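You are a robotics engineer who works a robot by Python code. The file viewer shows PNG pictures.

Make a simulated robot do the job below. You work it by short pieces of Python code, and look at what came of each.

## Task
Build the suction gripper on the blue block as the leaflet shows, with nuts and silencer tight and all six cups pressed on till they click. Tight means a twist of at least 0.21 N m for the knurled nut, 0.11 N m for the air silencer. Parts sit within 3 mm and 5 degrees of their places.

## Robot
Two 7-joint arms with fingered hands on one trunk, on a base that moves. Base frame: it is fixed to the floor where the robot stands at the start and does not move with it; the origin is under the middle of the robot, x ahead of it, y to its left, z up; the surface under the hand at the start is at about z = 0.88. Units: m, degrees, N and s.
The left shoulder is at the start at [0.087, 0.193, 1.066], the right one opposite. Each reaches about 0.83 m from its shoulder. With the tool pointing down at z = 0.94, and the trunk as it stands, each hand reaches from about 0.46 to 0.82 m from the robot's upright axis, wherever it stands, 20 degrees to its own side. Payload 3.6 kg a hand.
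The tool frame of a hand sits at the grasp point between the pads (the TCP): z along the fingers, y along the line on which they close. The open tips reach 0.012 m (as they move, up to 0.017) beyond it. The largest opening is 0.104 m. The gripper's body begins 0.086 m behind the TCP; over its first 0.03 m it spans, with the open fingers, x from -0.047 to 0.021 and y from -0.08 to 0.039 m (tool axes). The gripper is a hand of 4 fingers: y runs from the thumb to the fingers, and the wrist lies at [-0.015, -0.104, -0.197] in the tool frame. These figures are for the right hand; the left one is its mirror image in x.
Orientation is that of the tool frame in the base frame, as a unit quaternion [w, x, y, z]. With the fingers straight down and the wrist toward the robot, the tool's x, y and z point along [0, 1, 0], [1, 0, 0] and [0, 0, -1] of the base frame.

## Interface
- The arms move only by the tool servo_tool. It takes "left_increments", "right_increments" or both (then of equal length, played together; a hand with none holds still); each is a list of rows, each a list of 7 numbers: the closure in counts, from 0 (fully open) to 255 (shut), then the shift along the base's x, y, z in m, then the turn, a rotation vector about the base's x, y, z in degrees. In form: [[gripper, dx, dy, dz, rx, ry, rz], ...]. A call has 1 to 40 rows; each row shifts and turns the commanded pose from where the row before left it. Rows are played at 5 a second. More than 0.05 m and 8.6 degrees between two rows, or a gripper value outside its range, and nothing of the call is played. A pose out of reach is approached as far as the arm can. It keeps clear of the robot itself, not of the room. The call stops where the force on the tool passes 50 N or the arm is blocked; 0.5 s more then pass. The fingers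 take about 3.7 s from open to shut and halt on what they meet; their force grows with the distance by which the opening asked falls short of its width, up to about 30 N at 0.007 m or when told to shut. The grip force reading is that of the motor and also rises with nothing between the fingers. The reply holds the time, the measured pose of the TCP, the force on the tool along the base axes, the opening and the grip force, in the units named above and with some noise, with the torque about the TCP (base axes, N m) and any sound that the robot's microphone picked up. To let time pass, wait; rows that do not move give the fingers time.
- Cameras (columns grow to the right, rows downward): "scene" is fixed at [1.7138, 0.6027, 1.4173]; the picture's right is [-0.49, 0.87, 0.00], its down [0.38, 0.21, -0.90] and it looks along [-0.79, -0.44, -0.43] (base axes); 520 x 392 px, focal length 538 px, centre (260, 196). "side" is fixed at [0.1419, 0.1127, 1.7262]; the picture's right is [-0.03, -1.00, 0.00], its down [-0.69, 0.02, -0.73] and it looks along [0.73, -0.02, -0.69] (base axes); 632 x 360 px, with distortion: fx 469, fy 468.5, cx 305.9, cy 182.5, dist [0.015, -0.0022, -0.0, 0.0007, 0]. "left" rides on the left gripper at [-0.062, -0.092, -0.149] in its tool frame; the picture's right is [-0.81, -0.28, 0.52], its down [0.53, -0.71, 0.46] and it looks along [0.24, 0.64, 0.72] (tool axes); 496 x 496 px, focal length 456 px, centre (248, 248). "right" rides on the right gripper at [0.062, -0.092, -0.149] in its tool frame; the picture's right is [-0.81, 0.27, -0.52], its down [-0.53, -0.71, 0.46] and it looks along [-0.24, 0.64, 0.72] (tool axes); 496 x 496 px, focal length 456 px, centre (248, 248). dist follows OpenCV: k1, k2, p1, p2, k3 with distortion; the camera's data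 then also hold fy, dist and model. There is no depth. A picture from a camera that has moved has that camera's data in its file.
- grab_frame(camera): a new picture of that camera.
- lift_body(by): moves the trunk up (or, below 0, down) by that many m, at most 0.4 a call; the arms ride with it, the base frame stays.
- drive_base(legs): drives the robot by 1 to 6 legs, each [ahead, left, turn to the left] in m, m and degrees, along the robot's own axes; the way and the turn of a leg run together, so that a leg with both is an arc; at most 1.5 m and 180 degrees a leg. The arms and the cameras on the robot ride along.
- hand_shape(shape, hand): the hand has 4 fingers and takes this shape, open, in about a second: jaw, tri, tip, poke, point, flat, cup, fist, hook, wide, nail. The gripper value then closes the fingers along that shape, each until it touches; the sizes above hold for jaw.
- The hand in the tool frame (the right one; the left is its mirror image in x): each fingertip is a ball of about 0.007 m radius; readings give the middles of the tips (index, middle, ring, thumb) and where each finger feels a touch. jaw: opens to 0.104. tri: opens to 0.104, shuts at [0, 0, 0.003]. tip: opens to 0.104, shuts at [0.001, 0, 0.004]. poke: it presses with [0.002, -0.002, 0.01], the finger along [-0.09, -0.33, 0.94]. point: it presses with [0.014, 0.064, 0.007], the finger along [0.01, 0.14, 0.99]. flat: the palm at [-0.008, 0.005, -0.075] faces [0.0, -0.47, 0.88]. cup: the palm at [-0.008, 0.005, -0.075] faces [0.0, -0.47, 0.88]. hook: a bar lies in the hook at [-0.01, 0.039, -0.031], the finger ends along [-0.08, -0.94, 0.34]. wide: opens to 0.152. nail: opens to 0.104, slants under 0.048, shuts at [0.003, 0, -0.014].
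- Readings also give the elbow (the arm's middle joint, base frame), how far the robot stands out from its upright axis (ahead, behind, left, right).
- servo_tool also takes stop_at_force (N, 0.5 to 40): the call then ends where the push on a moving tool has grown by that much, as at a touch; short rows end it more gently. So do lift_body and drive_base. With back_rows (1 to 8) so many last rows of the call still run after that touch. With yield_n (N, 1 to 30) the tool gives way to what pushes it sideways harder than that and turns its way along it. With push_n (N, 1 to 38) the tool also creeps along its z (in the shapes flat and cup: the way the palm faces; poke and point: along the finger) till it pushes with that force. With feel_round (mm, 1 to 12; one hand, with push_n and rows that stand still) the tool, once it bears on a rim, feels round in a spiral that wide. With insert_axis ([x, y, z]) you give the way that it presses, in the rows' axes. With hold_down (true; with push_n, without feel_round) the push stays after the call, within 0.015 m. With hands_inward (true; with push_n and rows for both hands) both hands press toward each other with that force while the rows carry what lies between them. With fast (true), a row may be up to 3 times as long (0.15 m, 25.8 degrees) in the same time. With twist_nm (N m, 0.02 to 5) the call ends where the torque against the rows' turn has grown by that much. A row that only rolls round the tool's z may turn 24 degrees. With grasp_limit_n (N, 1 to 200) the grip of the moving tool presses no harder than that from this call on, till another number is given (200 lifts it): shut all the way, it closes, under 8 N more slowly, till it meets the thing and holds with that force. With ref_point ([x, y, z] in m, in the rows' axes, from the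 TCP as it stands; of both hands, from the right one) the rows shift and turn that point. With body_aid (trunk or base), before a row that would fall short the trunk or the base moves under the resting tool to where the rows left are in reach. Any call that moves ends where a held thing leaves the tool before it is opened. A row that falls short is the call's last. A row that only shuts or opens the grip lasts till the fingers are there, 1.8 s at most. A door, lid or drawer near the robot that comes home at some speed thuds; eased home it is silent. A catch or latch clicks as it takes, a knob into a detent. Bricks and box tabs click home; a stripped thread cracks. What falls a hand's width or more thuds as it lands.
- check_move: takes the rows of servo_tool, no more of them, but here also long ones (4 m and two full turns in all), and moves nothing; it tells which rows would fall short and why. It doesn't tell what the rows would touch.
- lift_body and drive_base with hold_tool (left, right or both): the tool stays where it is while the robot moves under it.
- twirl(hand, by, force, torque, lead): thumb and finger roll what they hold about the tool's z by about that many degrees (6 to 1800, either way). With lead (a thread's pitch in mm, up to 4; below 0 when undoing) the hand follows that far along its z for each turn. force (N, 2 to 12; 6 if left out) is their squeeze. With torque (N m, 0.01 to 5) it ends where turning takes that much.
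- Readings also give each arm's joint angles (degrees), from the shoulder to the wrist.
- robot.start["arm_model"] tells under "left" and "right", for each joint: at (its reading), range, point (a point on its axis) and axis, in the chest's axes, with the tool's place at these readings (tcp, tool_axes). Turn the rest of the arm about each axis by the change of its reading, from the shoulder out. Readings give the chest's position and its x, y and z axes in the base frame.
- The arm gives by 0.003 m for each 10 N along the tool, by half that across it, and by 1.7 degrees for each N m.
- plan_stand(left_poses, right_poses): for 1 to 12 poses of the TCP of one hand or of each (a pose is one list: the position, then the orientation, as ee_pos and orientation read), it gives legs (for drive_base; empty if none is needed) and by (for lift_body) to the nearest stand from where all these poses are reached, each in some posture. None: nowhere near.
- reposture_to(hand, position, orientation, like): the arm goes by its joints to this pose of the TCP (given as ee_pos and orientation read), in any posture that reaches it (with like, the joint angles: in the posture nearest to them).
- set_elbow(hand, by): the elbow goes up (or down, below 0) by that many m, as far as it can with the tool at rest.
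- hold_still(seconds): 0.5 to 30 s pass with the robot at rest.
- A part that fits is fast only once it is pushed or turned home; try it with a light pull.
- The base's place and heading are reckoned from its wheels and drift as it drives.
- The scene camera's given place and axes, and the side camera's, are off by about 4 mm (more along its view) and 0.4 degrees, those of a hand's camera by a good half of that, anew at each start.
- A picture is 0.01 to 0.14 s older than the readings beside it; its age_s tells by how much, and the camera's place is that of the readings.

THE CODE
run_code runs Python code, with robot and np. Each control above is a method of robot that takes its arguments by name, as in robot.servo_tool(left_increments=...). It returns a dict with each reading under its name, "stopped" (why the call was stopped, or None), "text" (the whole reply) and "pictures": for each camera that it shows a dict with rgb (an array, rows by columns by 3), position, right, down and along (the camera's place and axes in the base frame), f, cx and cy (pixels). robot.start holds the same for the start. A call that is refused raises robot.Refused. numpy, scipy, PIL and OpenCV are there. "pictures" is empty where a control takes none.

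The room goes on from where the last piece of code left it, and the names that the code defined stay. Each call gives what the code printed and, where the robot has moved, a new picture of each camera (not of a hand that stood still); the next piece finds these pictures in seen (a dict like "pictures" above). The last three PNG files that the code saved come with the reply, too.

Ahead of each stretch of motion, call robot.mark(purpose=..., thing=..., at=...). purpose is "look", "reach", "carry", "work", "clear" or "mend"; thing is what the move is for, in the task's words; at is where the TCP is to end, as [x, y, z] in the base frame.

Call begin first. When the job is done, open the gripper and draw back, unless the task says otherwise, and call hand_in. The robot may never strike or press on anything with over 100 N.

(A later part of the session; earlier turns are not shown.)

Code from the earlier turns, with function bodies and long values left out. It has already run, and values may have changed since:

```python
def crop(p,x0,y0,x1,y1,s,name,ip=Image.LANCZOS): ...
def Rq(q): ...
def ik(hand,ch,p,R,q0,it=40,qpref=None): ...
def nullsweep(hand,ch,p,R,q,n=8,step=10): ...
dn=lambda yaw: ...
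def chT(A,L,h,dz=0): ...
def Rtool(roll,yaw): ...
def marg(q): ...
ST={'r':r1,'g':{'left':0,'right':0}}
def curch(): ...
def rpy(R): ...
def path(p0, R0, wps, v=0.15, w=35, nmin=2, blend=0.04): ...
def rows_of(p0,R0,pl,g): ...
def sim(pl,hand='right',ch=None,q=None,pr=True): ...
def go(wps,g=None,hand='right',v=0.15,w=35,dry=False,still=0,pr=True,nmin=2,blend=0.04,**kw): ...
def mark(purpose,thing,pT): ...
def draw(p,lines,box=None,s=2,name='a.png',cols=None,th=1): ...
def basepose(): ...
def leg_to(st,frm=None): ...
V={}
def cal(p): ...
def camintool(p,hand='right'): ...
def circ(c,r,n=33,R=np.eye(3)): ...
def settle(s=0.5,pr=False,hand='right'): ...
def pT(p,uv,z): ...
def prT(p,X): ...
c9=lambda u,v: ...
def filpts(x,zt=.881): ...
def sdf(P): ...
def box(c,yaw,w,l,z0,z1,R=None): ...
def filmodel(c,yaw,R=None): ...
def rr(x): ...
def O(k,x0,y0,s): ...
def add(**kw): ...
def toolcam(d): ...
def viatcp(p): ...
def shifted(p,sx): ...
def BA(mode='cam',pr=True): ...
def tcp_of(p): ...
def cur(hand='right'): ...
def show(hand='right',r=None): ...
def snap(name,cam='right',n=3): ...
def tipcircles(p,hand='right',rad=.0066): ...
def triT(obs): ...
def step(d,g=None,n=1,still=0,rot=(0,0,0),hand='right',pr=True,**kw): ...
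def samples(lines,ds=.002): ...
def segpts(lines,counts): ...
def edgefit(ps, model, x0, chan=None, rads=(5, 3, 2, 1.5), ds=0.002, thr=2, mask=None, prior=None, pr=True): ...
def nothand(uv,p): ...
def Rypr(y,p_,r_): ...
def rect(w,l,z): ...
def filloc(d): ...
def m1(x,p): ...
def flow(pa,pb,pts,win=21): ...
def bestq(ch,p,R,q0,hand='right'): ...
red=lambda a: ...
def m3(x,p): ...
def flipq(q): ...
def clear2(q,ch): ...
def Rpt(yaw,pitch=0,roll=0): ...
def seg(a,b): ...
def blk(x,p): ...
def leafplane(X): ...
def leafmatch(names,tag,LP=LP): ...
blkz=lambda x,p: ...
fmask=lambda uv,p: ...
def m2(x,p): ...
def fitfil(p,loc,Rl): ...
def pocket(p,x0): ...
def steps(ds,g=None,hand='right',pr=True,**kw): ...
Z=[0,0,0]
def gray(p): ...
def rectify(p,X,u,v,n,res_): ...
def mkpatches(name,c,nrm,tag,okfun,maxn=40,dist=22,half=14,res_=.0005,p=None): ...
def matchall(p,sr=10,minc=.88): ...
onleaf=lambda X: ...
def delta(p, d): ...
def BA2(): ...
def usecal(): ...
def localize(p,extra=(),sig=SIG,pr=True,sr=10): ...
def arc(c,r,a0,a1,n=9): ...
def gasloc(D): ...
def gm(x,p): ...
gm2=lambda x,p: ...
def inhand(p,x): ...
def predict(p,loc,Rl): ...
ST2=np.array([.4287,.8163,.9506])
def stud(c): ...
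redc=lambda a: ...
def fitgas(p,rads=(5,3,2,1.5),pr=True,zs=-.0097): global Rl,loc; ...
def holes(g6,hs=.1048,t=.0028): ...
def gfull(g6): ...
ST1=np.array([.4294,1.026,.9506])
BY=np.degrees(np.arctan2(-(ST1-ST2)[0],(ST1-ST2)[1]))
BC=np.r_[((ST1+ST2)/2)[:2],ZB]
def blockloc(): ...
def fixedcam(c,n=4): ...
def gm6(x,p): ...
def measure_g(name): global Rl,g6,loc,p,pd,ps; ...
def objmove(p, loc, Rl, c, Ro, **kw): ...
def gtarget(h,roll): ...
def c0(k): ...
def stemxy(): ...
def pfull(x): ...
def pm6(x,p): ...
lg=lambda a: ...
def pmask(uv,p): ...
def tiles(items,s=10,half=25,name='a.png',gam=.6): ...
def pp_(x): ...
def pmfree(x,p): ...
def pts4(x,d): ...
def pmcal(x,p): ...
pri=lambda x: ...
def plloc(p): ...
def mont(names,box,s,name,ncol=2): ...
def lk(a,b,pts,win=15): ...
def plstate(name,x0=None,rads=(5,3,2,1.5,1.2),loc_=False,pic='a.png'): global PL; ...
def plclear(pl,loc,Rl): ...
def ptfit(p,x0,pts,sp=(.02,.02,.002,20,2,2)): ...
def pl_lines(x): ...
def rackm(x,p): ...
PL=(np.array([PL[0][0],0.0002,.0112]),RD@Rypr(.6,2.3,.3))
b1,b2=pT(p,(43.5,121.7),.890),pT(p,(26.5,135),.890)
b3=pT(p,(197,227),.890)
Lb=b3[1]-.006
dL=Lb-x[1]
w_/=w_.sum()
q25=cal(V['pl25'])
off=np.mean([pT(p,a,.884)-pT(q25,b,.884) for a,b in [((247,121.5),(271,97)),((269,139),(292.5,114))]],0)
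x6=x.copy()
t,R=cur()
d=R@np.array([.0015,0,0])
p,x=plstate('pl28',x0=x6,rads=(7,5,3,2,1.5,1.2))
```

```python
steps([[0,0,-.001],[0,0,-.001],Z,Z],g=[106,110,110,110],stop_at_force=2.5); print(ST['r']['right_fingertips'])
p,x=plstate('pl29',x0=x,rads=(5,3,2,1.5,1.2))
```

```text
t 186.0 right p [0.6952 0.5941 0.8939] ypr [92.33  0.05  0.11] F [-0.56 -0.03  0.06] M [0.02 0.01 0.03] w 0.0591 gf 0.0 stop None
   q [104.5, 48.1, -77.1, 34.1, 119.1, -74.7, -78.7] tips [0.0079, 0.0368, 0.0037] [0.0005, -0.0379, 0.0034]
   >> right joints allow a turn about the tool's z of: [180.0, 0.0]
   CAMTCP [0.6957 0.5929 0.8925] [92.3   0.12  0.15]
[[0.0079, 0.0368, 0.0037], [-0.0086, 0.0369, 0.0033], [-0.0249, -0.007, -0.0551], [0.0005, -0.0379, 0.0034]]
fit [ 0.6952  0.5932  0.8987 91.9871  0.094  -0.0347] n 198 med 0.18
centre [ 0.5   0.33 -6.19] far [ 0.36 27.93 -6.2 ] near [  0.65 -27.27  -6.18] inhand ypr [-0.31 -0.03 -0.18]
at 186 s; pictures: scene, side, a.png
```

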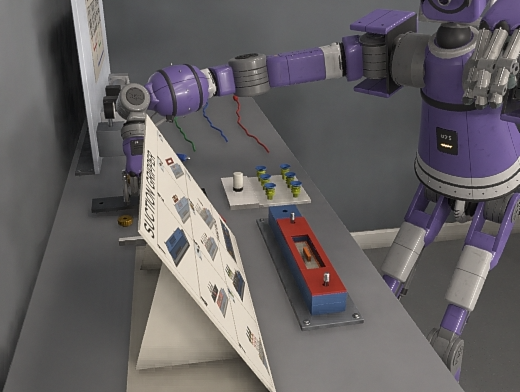

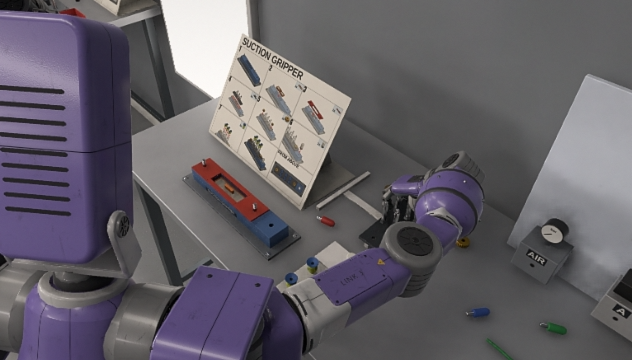

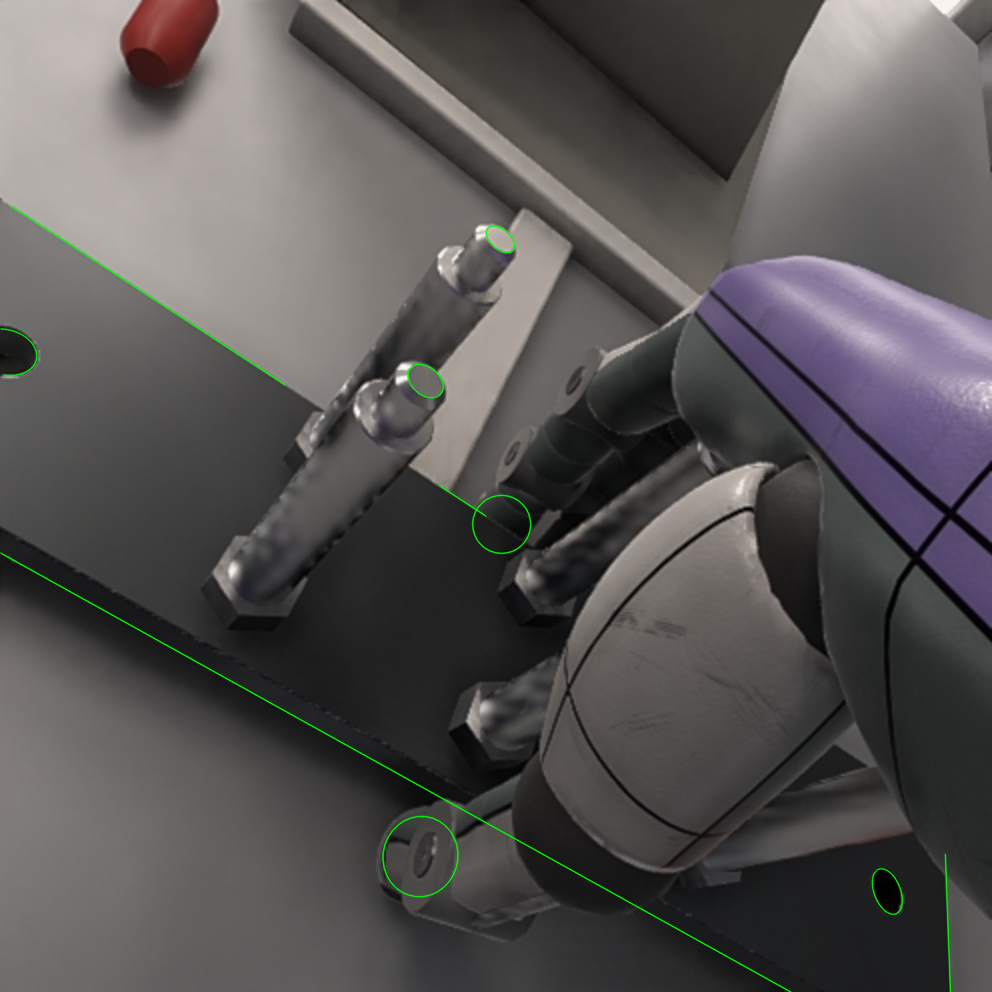

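```python
steps([Z]*6,g=255,grasp_limit_n=20); print(ST['r']['right_fingertips'])
p,x=plstate('pl30',x0=x,rads=(7,5,3,2,1.5,1.2))
```

```text
t 188.8 right p [0.6962 0.5934 0.8917] ypr [92.33  0.05  0.11] F [ 0.07  0.03 -0.16] M [-0.03  0.01 -0.01] w 0.0446 gf 20.1 stop None
   q [104.5, 48.0, -77.1, 33.9, 119.1, -74.7, -78.8] tips [0.0092, 0.032, 0.0033] [0.0006, -0.0309, 0.0034]
   >> right_touch: [[0.0095, 0.0287, -0.001], [-0.0091, 0.0289, -0.0002], -, [0.0003, -0.0272, 0.0017]]
   >> right joints allow a turn about the tool's z of: [180.0, 0.0]
   CAMTCP [0.6964 0.5918 0.8925] [92.21  0.08  0.25]
[[0.0092, 0.032, 0.0033], [-0.0093, 0.03, 0.0044], [-0.0244, -0.004, -0.0663], [0.0006, -0.0309, 0.0034]]
fit [ 0.6959  0.5934  0.9003 92.2419 -1.8469 -0.1134] n 201 med 0.19
centre [ 0.38  1.62 -7.81] far [ 0.4  29.2  -8.74] near [  0.36 -25.97  -6.88] inhand ypr [ 0.04 -1.93 -0.36]
at 189 s; pictures: scene, right, side, a.png
```

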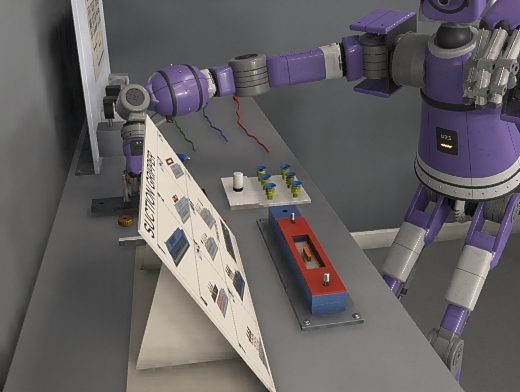

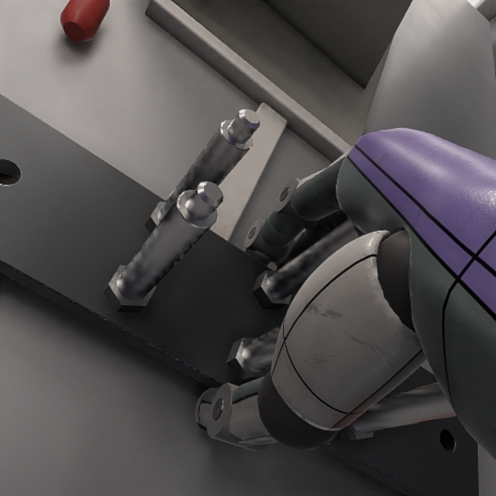

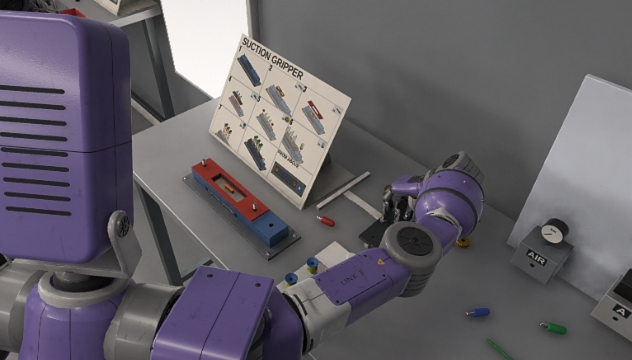

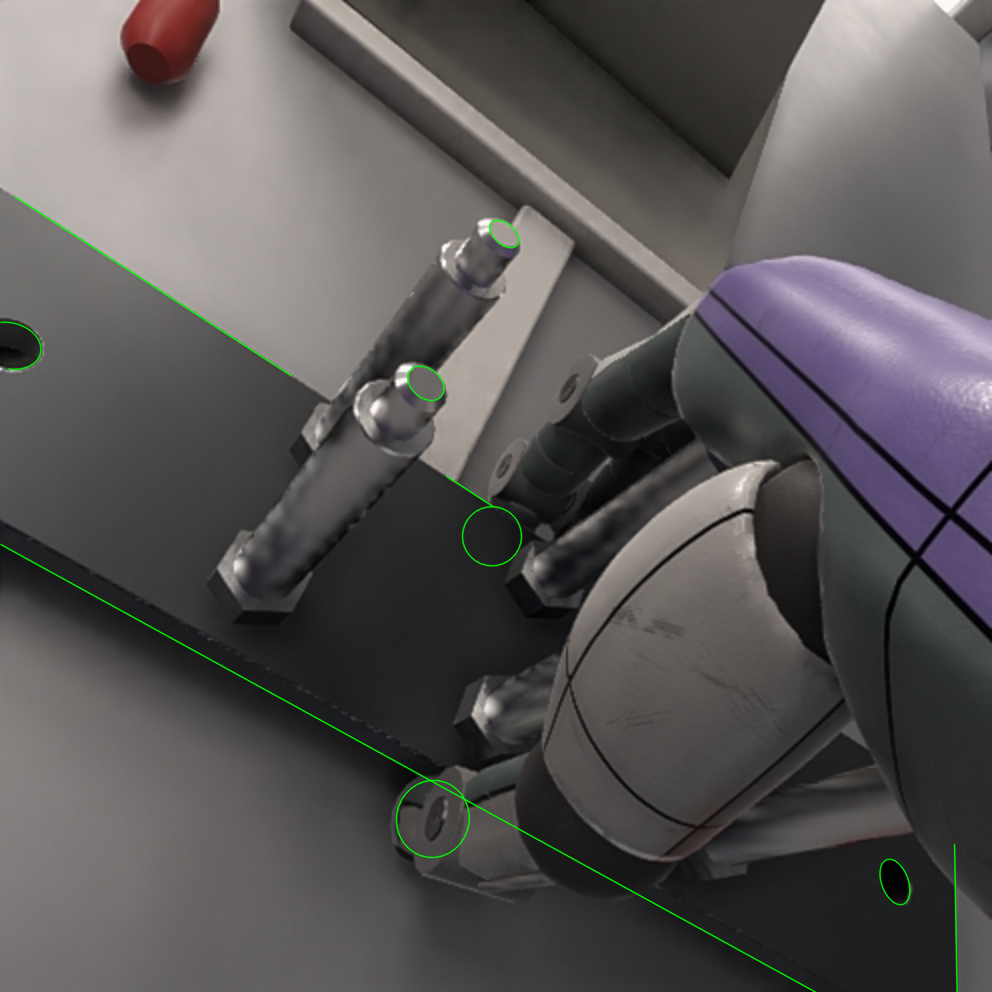

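```python
mark('carry','stem plate',[BC[0],BC[1],0.937])
steps([[0,0,.002],[0,0,.004],[-.002,0,.006],[-.004,0,.006],[-.004,0,.004],[-.002,0,.002],Z,Z,Z,Z,Z]); print(ST['r']['right_fingertips'])
p,x=plstate('pl31',rads=(7,5,3,2,1.5,1.2))
t0,R0=cur()
W1=[([.665,.588,.922],Rpt(62,1)),([.625,.585,.927],Rpt(25,2))]
W2=[([.58,.62,.955],Rpt(22,2)),([.535,.675,.974],Rpt(20,2)),([.445,.82,.979],Rpt(5,2)),([BC[0],BC[1],.972],Rpt(0,2))]
plclear(path(t0,R0,W1+W2,v=.12,w=28),*PL); go(W1+W2,v=.12,w=28,dry=True)
```

```text
t 191.2 right p [0.6826 0.5942 0.9182] ypr [92.33  0.05  0.11] F [ 0.04 -0.03 -3.56] M [ 0.01 -0.02  0.01] w 0.0447 gf 20.4 stop None
   q [105.7, 53.6, -76.8, 45.7, 117.5, -73.6, -71.7] tips [0.0092, 0.032, 0.0033] [0.0006, -0.0309, 0.0034]
   >> right_touch: [[0.009, 0.029, -0.001], [-0.0078, 0.0282, -0.0009], -, [-0.0002, -0.0267, 0.001]]
   >> right joints allow a turn about the tool's z of: [180.0, -10.0]
   CAMTCP [0.6831 0.5926 0.9182] [92.29  0.03  0.08]
[[0.0092, 0.032, 0.0033], [-0.0093, 0.03, 0.0044], [-0.0244, -0.004, -0.0663], [0.0006, -0.0309, 0.0034]]
fit [ 0.6824  0.5943  0.9258 92.2894 -1.9095 -0.1933] n 204 med 0.17
centre [ 0.6   1.75 -7.69] far [ 0.6  29.34 -8.62] near [  0.6  -25.83  -6.75] inhand ypr [-0.   -1.94 -0.27]
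[0.682 0.592 0.918] 91 [('rack', 26), ('nutA', 41), ('tray', 42)]
[0.68  0.592 0.919] 87 [('rack', 27), ('tray', 39), ('nutA', 45)]
[0.677 0.591 0.92 ] 82 [('rack', 27), ('tray', 36), ('redplug', 43)]
[0.673 0.59  0.92 ] 76 [('rack', 28), ('tray', 35), ('redplug', 35)]
[0.67  0.589 0.921] 71 [('rack', 29), ('redplug', 29), ('tray', 34)]
[0.667 0.589 0.922] 65 [('redplug', 26), ('rack', 29), ('tray', 34)]
[0.662 0.588 0.922] 60 [('redplug', 25), ('rack', 30), ('tray', 34)]
[0.657 0.587 0.923] 54 [('redplug', 25), ('rack', 31), ('tray', 34)]
[0.651 0.587 0.924] 49 [('redplug', 26), ('rack', 32), ('tray', 35)]
[0.645 0.586 0.925] 43 [('redplug', 27), ('rack', 33), ('tray', 38)]
[0.639 0.586 0.925] 38 [('redplug', 27), ('rack', 33), ('tray', 43)]
[0.633 0.586 0.926] 33 [('redplug', 28), ('rack', 34), ('nutB', 47)]
[0.626 0.587 0.928] 28 [('redplug', 30), ('rack', 36), ('nutB', 50)]
[0.614 0.594 0.934] 25 [('redplug', 36), ('rack', 42), ('leaf', 50)]
[0.598 0.606 0.944] 23 [('leaf', 38), ('redplug', 46), ('rack', 52)]
[0.582 0.62  0.953] 22 [('leaf', 28), ('redplug', 55), ('block', 59)]
[0.567 0.636 0.96 ] 21 [('leaf', 32), ('block', 51), ('redplug', 62)]
[0.553 0.653 0.966] 21 [('leaf', 40), ('block', 46), ('sil', 59)]
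[0.539 0.671 0.972] 20 [('block', 45), ('leaf', 47), ('sil', 56)]
[0.526 0.69  0.974] 18 [('st2', 40), ('block', 46), ('leaf', 52)]
[0.514 0.709 0.975] 16 [('st2', 32), ('block', 46), ('sil', 48)]
[0.501 0.729 0.976] 14 [('st2', 31), ('block', 47), ('sil', 50)]
[0.489 0.749 0.977] 12 [('st2', 29), ('block', 48), ('sil', 61)]
[0.477 0.769 0.977] 10 [('st2', 27), ('block', 48), ('cup0', 68)]
[0.464 0.789 0.978] 8 [('st2', 26), ('block', 49), ('cup0', 69)]
[0.453 0.809 0.978] 6 [('st2', 27), ('block', 49), ('cup0', 77)]
[0.444 0.83  0.978] 5 [('st2', 27), ('block', 49), ('st1', 72)]
[0.44  0.853 0.977] 3 [('st2', 26), ('block', 48), ('st1', 51)]
[0.436 0.876 0.975] 2 [('st2', 24), ('st1', 32), ('block', 46)]
[0.433 0.899 0.974] 1 [('st1', 22), ('st2', 23), ('block', 45)]
[0.43  0.915 0.972] 0 [('st1', 21), ('st2', 22), ('block', 43)]
[0.429 0.921 0.972] 0 [('st1', 20), ('st2', 21), ('block', 43)]
sim rows 32 worst (0.064, 'block', 'palm', 30) err 0.0002 marg 12 q [ 117.    9.  -88.   83.   55. -102.  105.]
every row is in reach
at 191 s; pictures: scene, right, side, a.png
```

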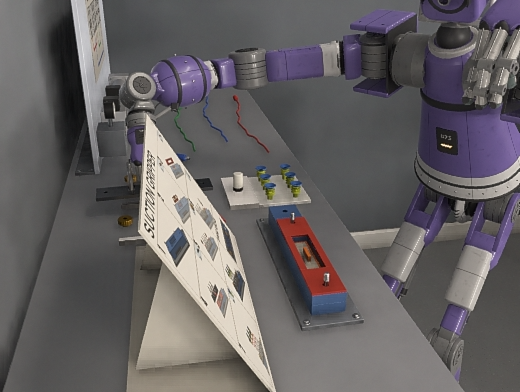

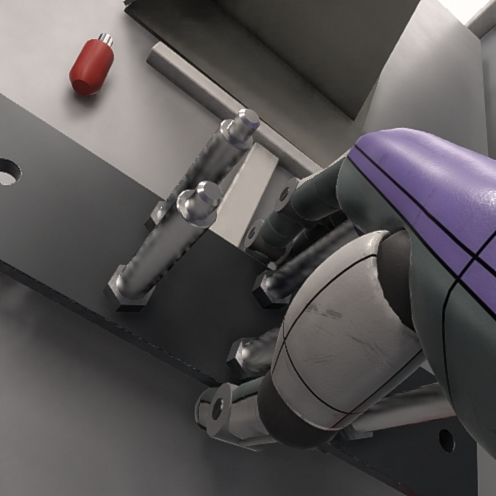

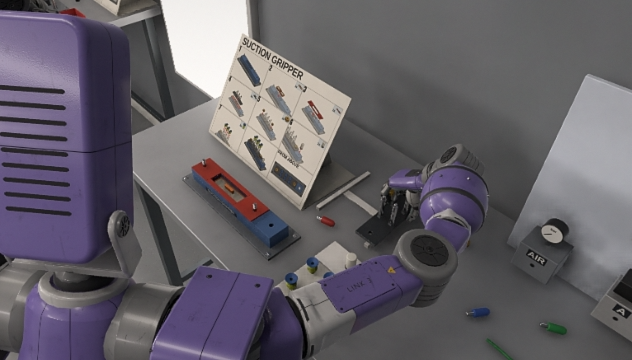

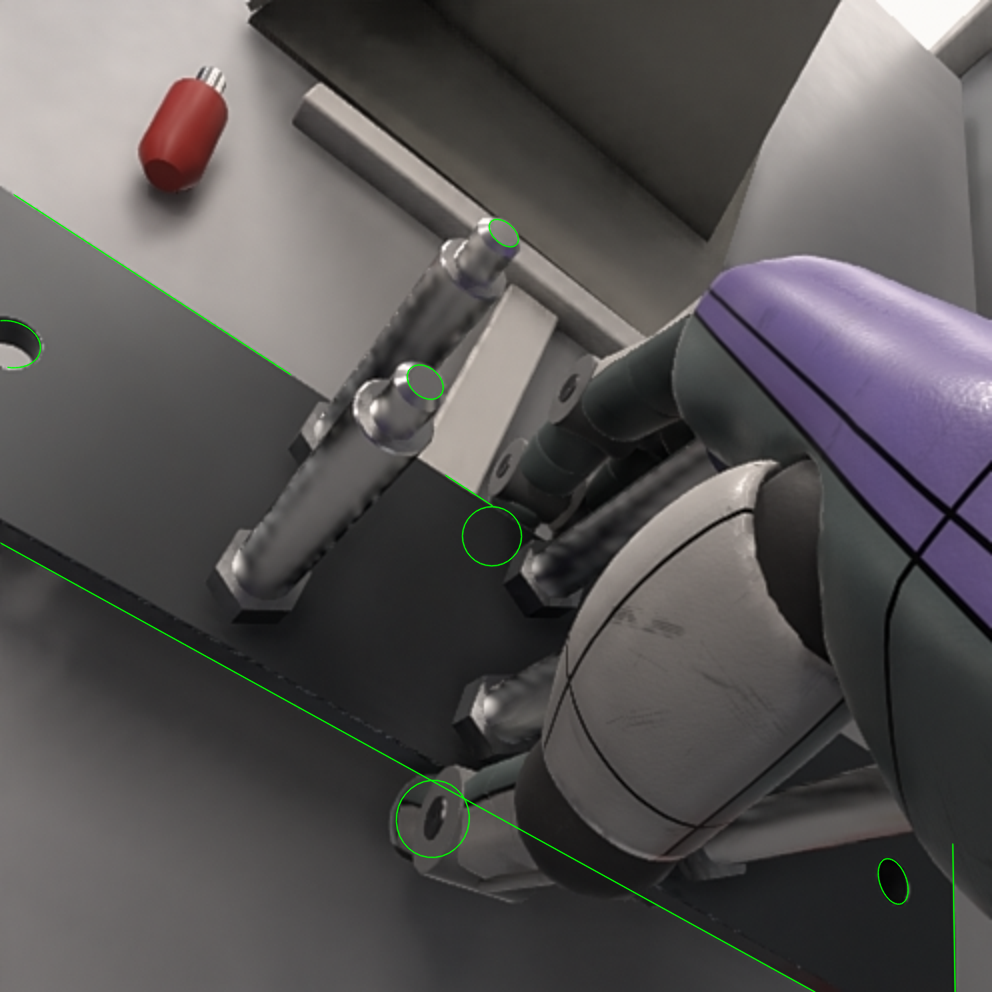

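```python
l0=PL[0].copy()
r=go(W1,v=.1,w=25)
p,x=plstate('pl32',rads=(5,3,2,1.5,1.2),pic='b.png')
ok=(r['stopped'] is None) and np.linalg.norm(PL[0]-l0)<.0012 and max(tt[2] for tt in r['right_touch'] if tt)<.003
print(ok)
if ok:
    W2[-1]=([BC[0]-.0015,BC[1]-.0006,.972],Rpt(-.1,1.9))
    go(W2,v=.11,w=25,still=2)
    p,x=plstate('pl33',loc_=True)
```

```text
t 195.3 right p [0.6241 0.587  0.9265] ypr [24.92  1.81 -0.05] F [-0.15  0.13 -3.3 ] M [0.01 0.02 0.04] w 0.0439 gf 19.8 stop None
   q [108.5, 74.1, -86.8, 102.9, 61.0, -58.9, 47.2] tips [0.0083, 0.0329, 0.0041] [0.0008, -0.0309, 0.0032]
   >> right_touch: [[0.0081, 0.03, -0.0013], [-0.0091, 0.0296, -0.0005], -, [0.0009, -0.0263, 0.001]]
   >> right joints allow a turn about the tool's z of: [150.0, -120.0]
   CAMTCP [0.6252 0.585  0.9254] [24.94  1.75 -0.21]
fit [ 0.6267  0.5868  0.9332 23.5961 -0.0139 -0.7019] n 211 med 0.19
centre [ 0.95  1.83 -7.88] far [ 0.29 29.41 -8.73] near [  1.6  -25.75  -7.03] inhand ypr [-1.36 -1.76 -0.45]
True
t 200.0 right p [0.4259 0.9218 0.9728] ypr [-0.03  2.06  0.04] F [-0.05  0.12 -3.54] M [-0.02  0.01  0.03] w 0.0434 gf 19.8 stop None
   q [116.6, 9.0, -87.7, 83.3, 54.9, -102.5, 105.1] tips [0.0074, 0.0306, 0.0037] [0.0001, -0.0311, 0.0026]
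   >> right_touch: [[0.0078, 0.0288, -0.0012], [-0.0085, 0.0288, -0.0014], -, [-0.0005, -0.0269, 0.0013]]
   >> right joints allow a turn about the tool's z of: [60.0, -160.0]
   CAMTCP [0.426  0.9199 0.9708] [-0.16  2.17  0.05]
loc n 18 d [ 1.6  0.9  1.  -1.1 -0.3  1.1] rms 0.15 sd [0.09 0.16 0.17]
fit [ 0.4296  0.9213  0.9794 -0.4586  0.386  -0.5899] n 208 med 0.19
centre [ 0.44  1.81 -7.72] far [ 0.26 29.39 -8.57] near [  0.61 -25.78  -6.87] inhand ypr [-0.36 -1.76 -0.56]
at 200 s; pictures: scene, right, side, b.png, a.png
```

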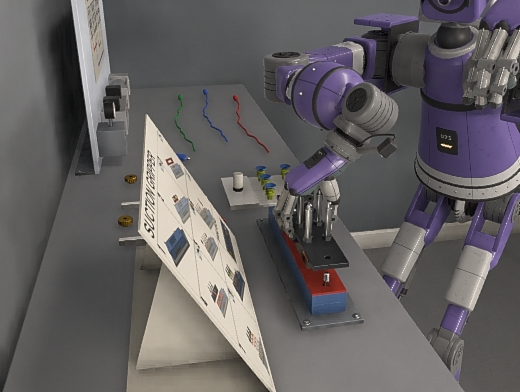

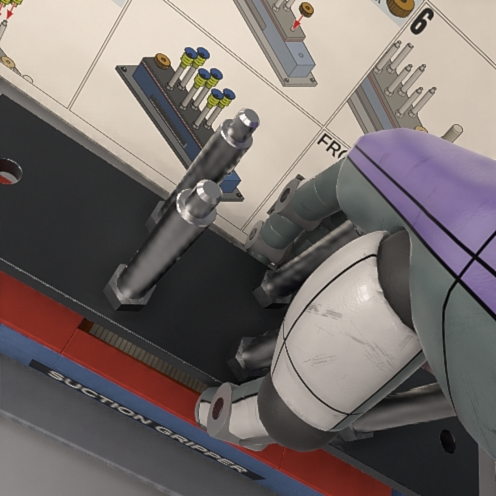

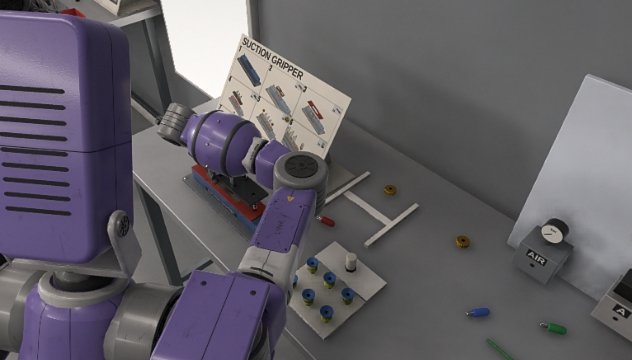

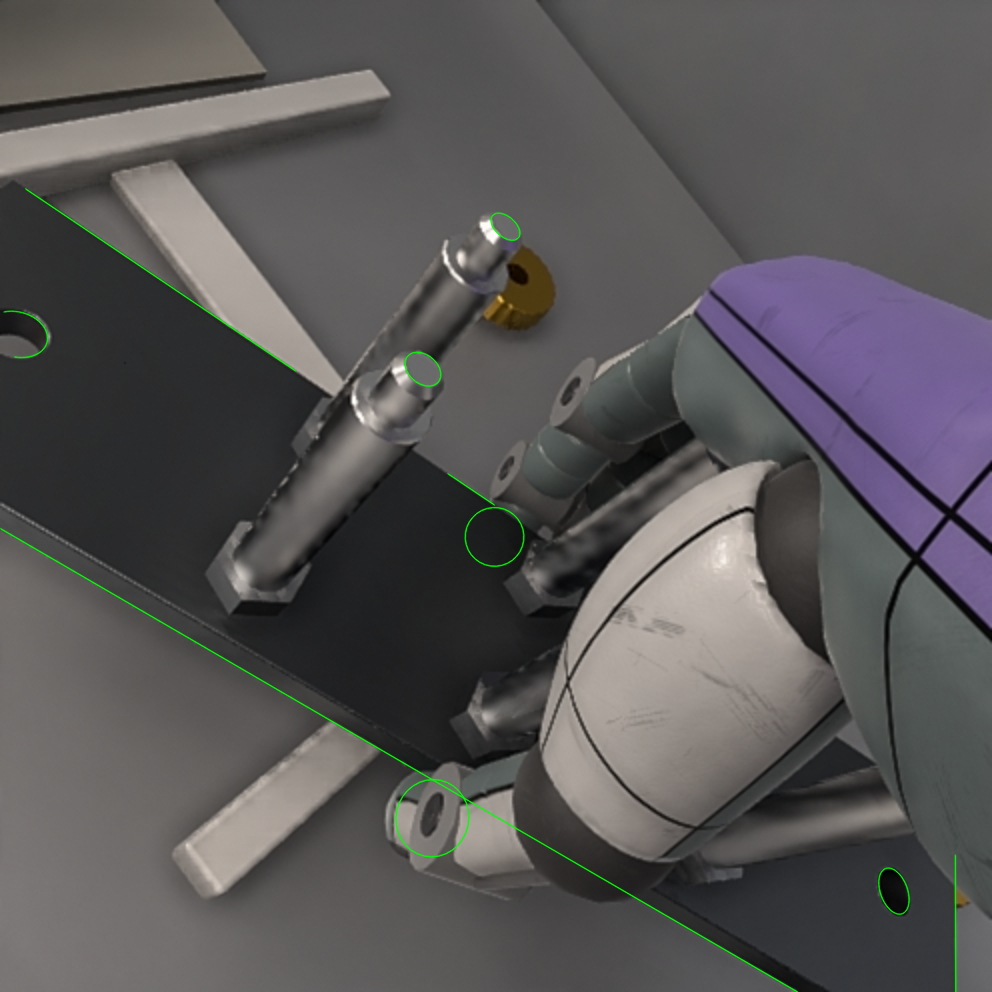

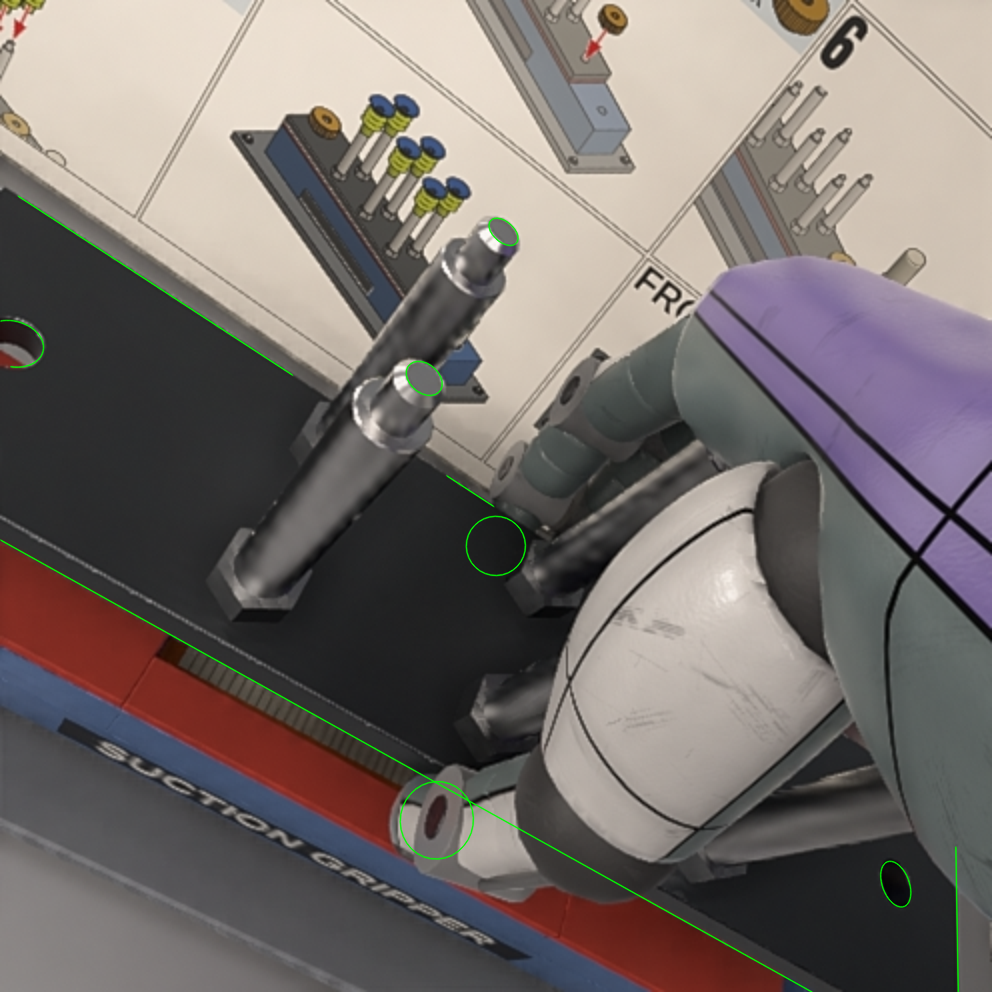

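```python
def herr(x):
    h=holes(x,.1048,.008); print('h1',((h[0]-ST1)*1000).round(2),'h2',((h[1]-ST2)*1000).round(2))
herr(x)
objmove(p,*PL,np.r_[BC[:2],.967],Rypr(BY,0,-.5),v=.03,still=2)
p,x=plstate('pl34',loc_=True); herr(x)
s=fixedcam('scene'); d=fixedcam('side')
draw(s,pl_lines(x)+stud(ST1),(285,225,365,305),11,'b.png'); draw(d,pl_lines(x)+stud(ST2),(220,160,300,240),11,'c.png')
```

```text
h1 [ 0.99 -0.   19.7 ] h2 [ 0.02  0.12 21.86]
move mm [ -0.5  -0.1 -12.4] deg [ 0.09 -0.39  0.27]
t 201.7 right p [0.4267 0.9212 0.9602] ypr [-0.03  2.02  0.14] F [-0.41 -0.15 -3.74] M [0.01 0.03 0.01] w 0.0434 gf 19.1 stop None
   q [115.5, 9.0, -88.3, 83.4, 54.0, -101.9, 105.7] tips [0.0074, 0.0306, 0.0037] [0.0001, -0.0311, 0.0026]
   >> right_touch: [[0.0086, 0.0288, -0.0005], [-0.0093, 0.0291, -0.0012], -, [0.0, -0.0271, 0.0012]]
   >> right joints allow a turn about the tool's z of: [60.0, -160.0]
   CAMTCP [0.4247 0.9206 0.9608] [-0.08  2.04  0.1 ]
loc n 19 d [ 1.8  0.1  0.1 -0.7  0.   0.6] rms 0.12 sd [0.08 0.14 0.16]
fit [ 0.4284  0.9213  0.9688 -0.2998  0.1642 -0.4398] n 210 med 0.16
centre [ 0.61  1.62 -7.97] far [ 0.49 29.21 -8.87] near [  0.73 -25.96  -7.07] inhand ypr [-0.25 -1.87 -0.48]
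h1 [-0.51  0.06  9.39] h2 [-0.9   0.17 11.  ]
at 202 s; pictures: scene, right, side, a.png, b.png, c.png
```

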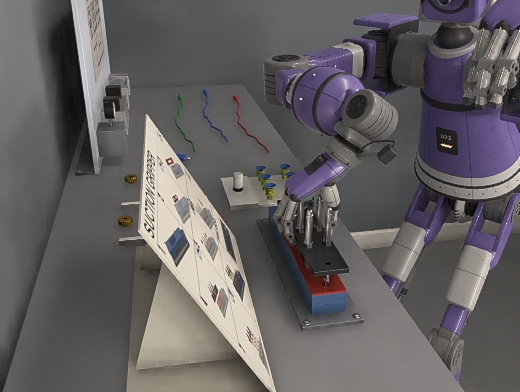

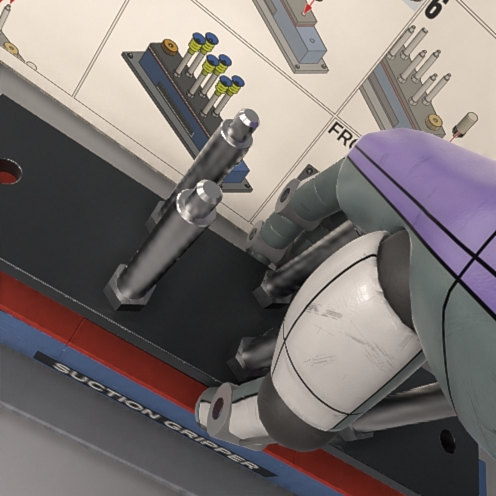

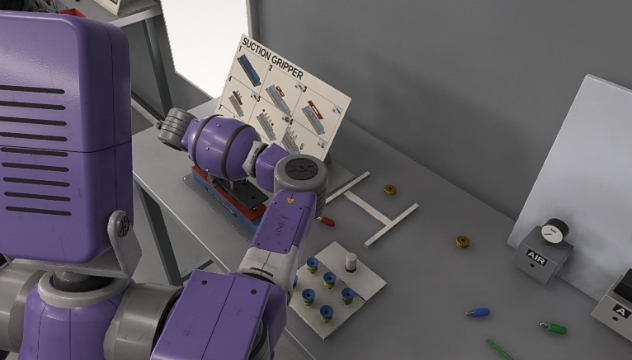

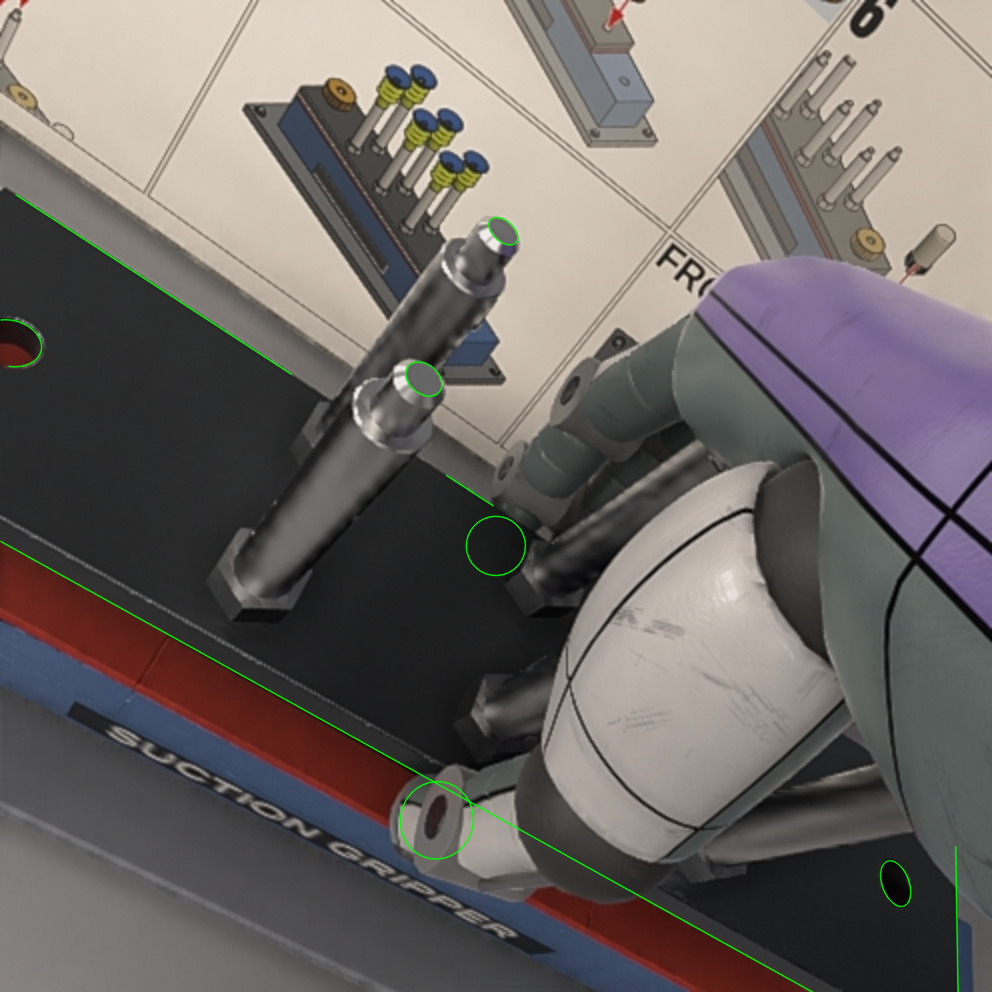

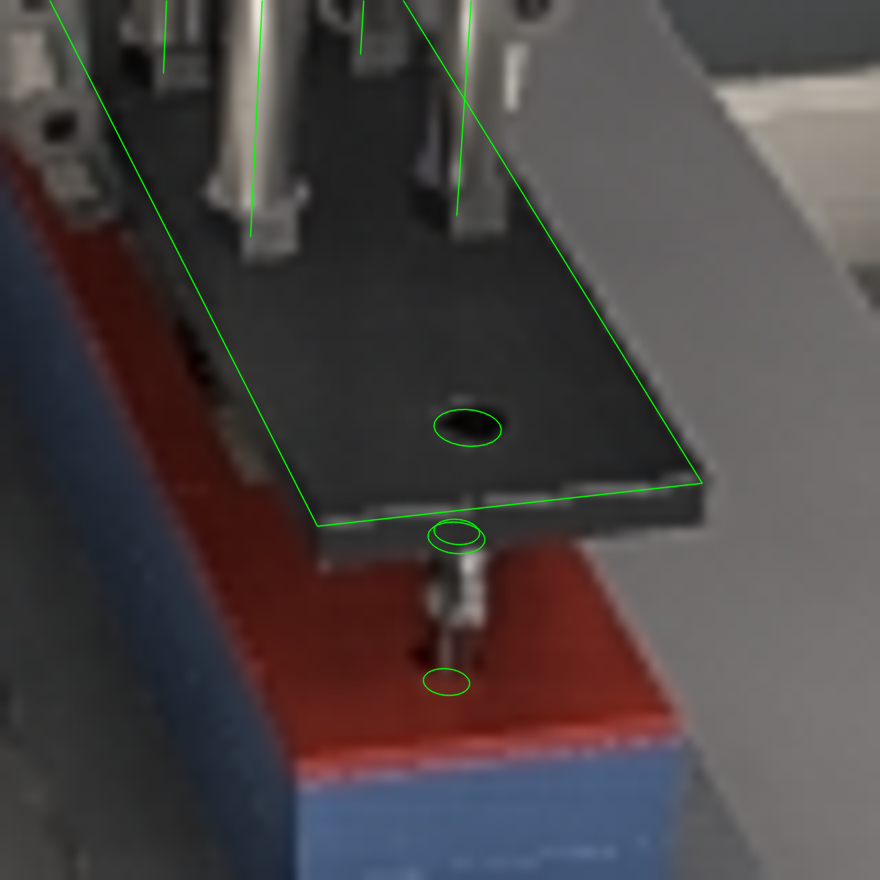

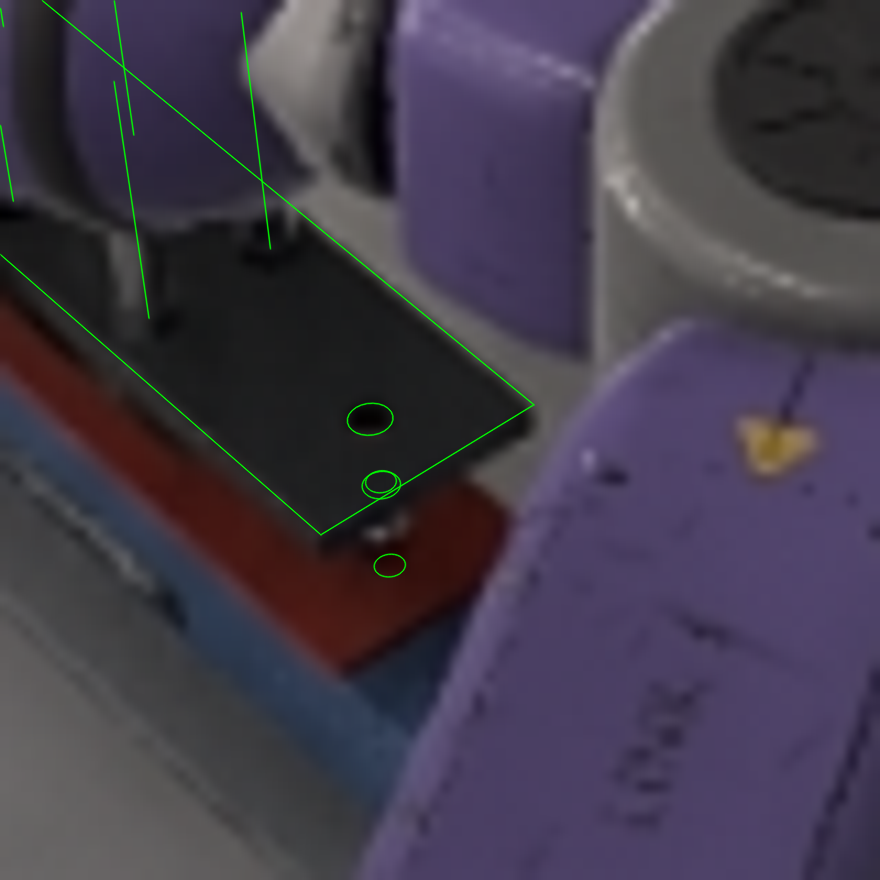

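```python
objmove(p,*PL,np.r_[BC[:2],.9612],Rypr(BY,x[4],x[5]),v=.02,still=2)
p,x=plstate('pl35',loc_=True); herr(x)
s=fixedcam('scene'); draw(s,pl_lines(x)+stud(ST1),(285,225,365,305),11,'b.png')
```

```text
move mm [ 0.7 -0.2 -7.6] deg [-0.   -0.    0.11]
t 203.0 right p [0.4275 0.9224 0.9515] ypr [-0.03  2.02  0.14] F [ 0.27  0.24 -3.6 ] M [0.02 0.01 0.02] w 0.0434 gf 19.8 stop None
   q [115.6, 9.1, -89.7, 83.1, 54.3, -100.4, 106.2] tips [0.0074, 0.0306, 0.0037] [0.0001, -0.0311, 0.0026]
   >> right_touch: [[0.0084, 0.029, -0.0008], [-0.009, 0.0296, -0.0018], -, [-0.0001, -0.0271, 0.0014]]
   >> right joints allow a turn about the tool's z of: [60.0, -160.0]
   CAMTCP [0.4267 0.9217 0.9527] [-0.12  2.09  0.09]
loc n 19 d [ 1.7 -0.6  0.1 -0.9  0.2  0.6] rms 0.13 sd [0.08 0.13 0.16]
fit [ 0.4302  0.9217  0.9609 -0.3138  0.1919 -0.4271] n 209 med 0.09
centre [ 0.64  1.53 -8.07] far [ 0.53 29.11 -8.99] near [  0.74 -26.06  -7.15] inhand ypr [-0.22 -1.91 -0.46]
h1 [1.36 0.47 1.48] h2 [0.91 0.58 3.05]
at 203 s; pictures: scene, right, side, a.png, b.png
```

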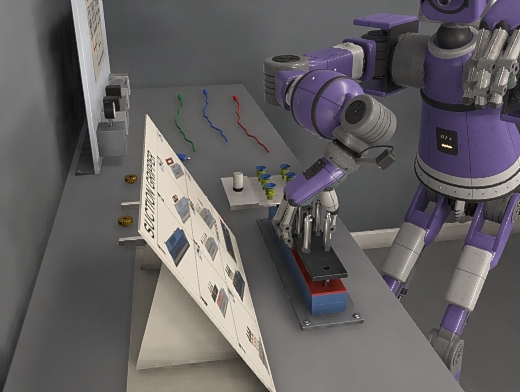

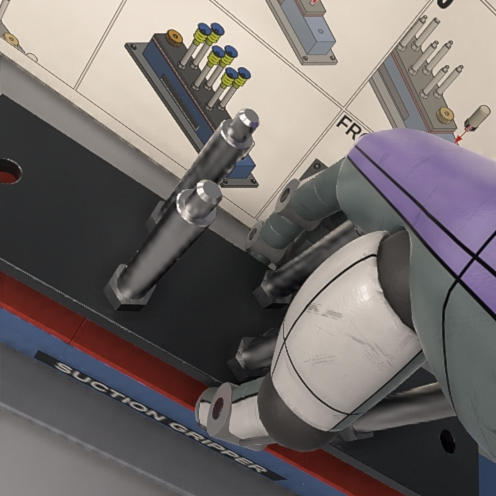

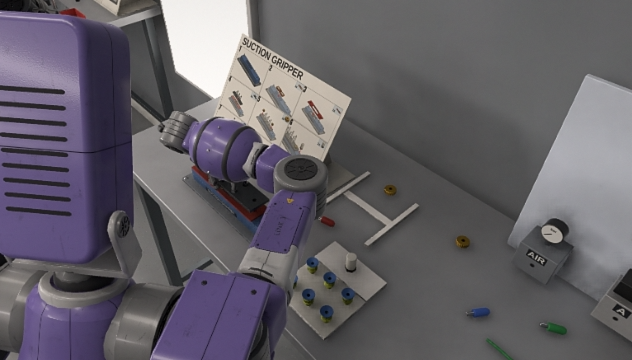

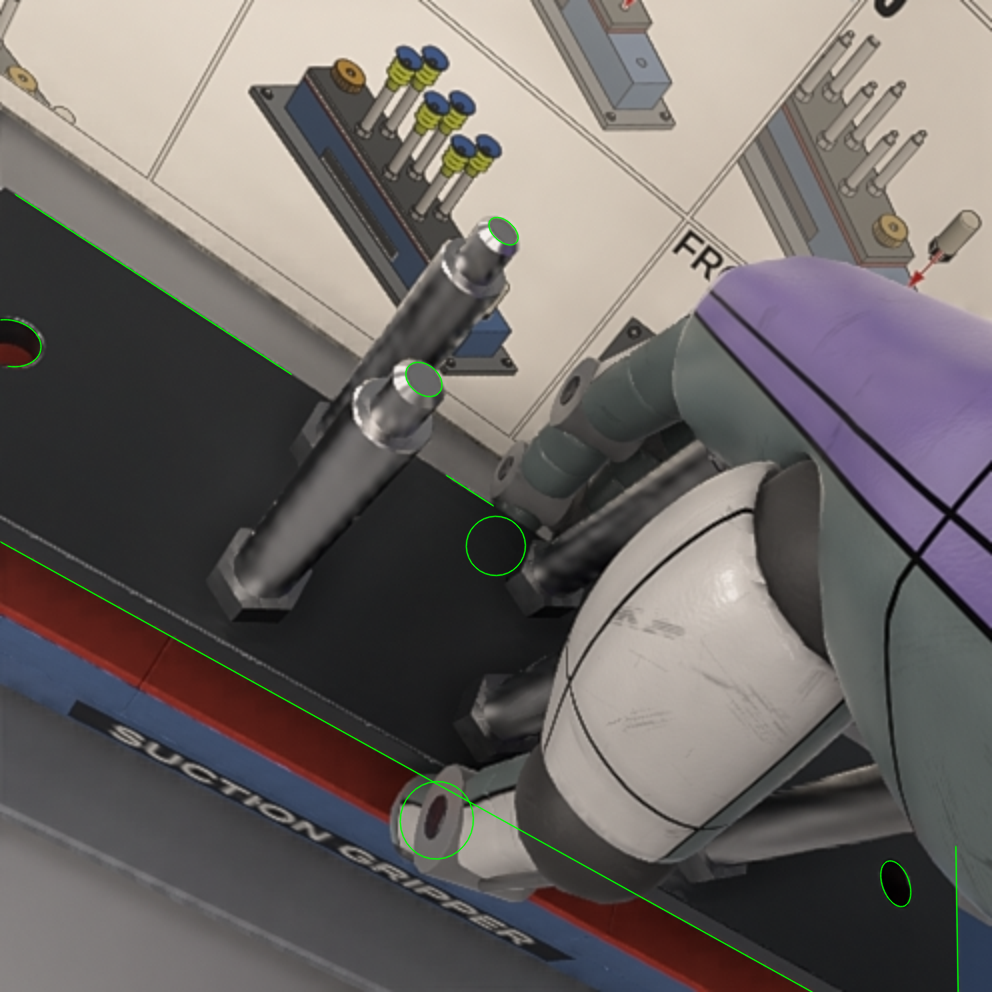

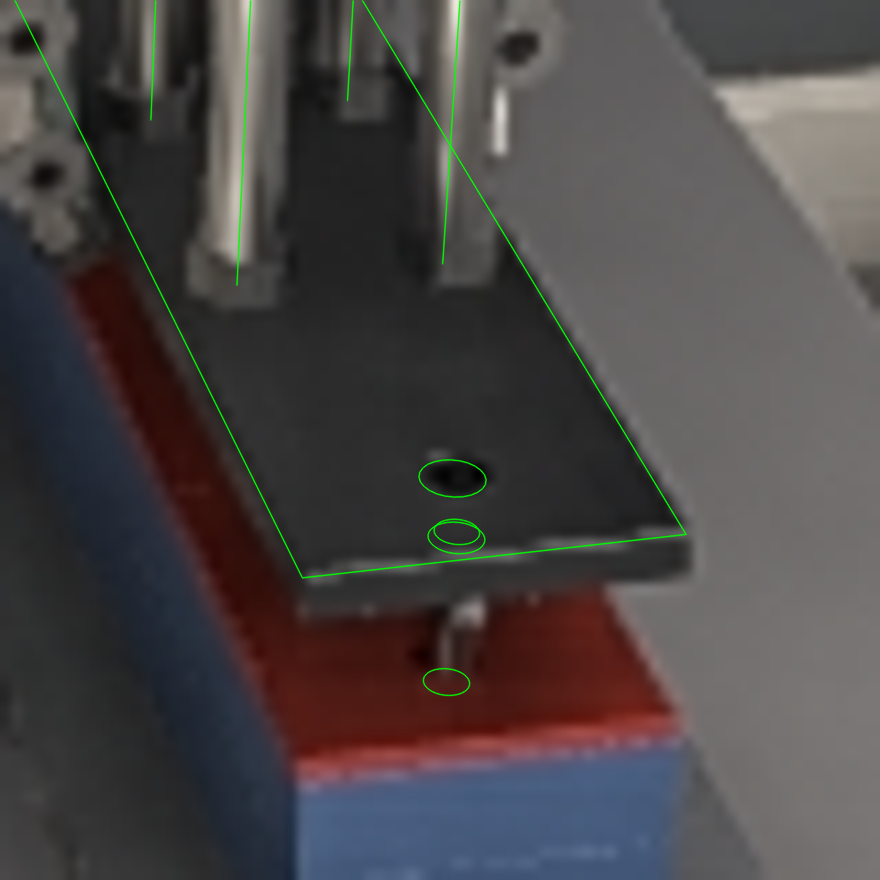

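```python
steps([[-.0008,-.0005,-.0008,0,0,.1],[0,0,-.001],[0,0,-.001],[0,0,-.0015],[0,0,-.0015],[0,0,-.0015],Z,Z],stop_at_force=2)
p,x=plstate('pl36',loc_=True,rads=(7,5,3,2,1.5,1.2)); herr(x)
s=fixedcam('scene'); draw(s,pl_lines(x)+stud(ST1),(285,225,365,305),11,'b.png')
```

```text
t 204.8 right p [0.4267 0.9208 0.9445] ypr [ 0.22  1.85 -0.04] F [ 0.16 -0.31 -3.63] M [-0.    0.03 -0.02] w 0.0434 gf 20.0 stop None
   q [114.9, 9.1, -90.2, 83.7, 53.5, -100.1, 106.6] tips [0.0081, 0.032, 0.0043] [0.0001, -0.0311, 0.0026]
   >> right_touch: [[0.0075, 0.0291, -0.0009], [-0.0086, 0.0285, -0.0006], -, [-0.0007, -0.0274, 0.0007]]
   >> right joints allow a turn about the tool's z of: [60.0, -160.0]
   CAMTCP [0.4256 0.9201 0.945 ] [ 0.18  1.92 -0.04]
loc n 20 d [ 1.1  0.   0.1 -0.4 -0.   0.9] rms 0.14 sd [0.06 0.06 0.16]
fit [ 0.4285  0.9208  0.9531 -0.023   0.0139 -0.5008] n 205 med 0.16
centre [ 0.7   1.55 -8.06] far [ 0.57 29.13 -8.98] near [  0.82 -26.04  -7.15] inhand ypr [-0.26 -1.91 -0.43]
h1 [-0.82 -0.5  -6.39] h2 [-0.2  -0.39 -4.56]
at 205 s; pictures: scene, right, side, a.png, b.png
```

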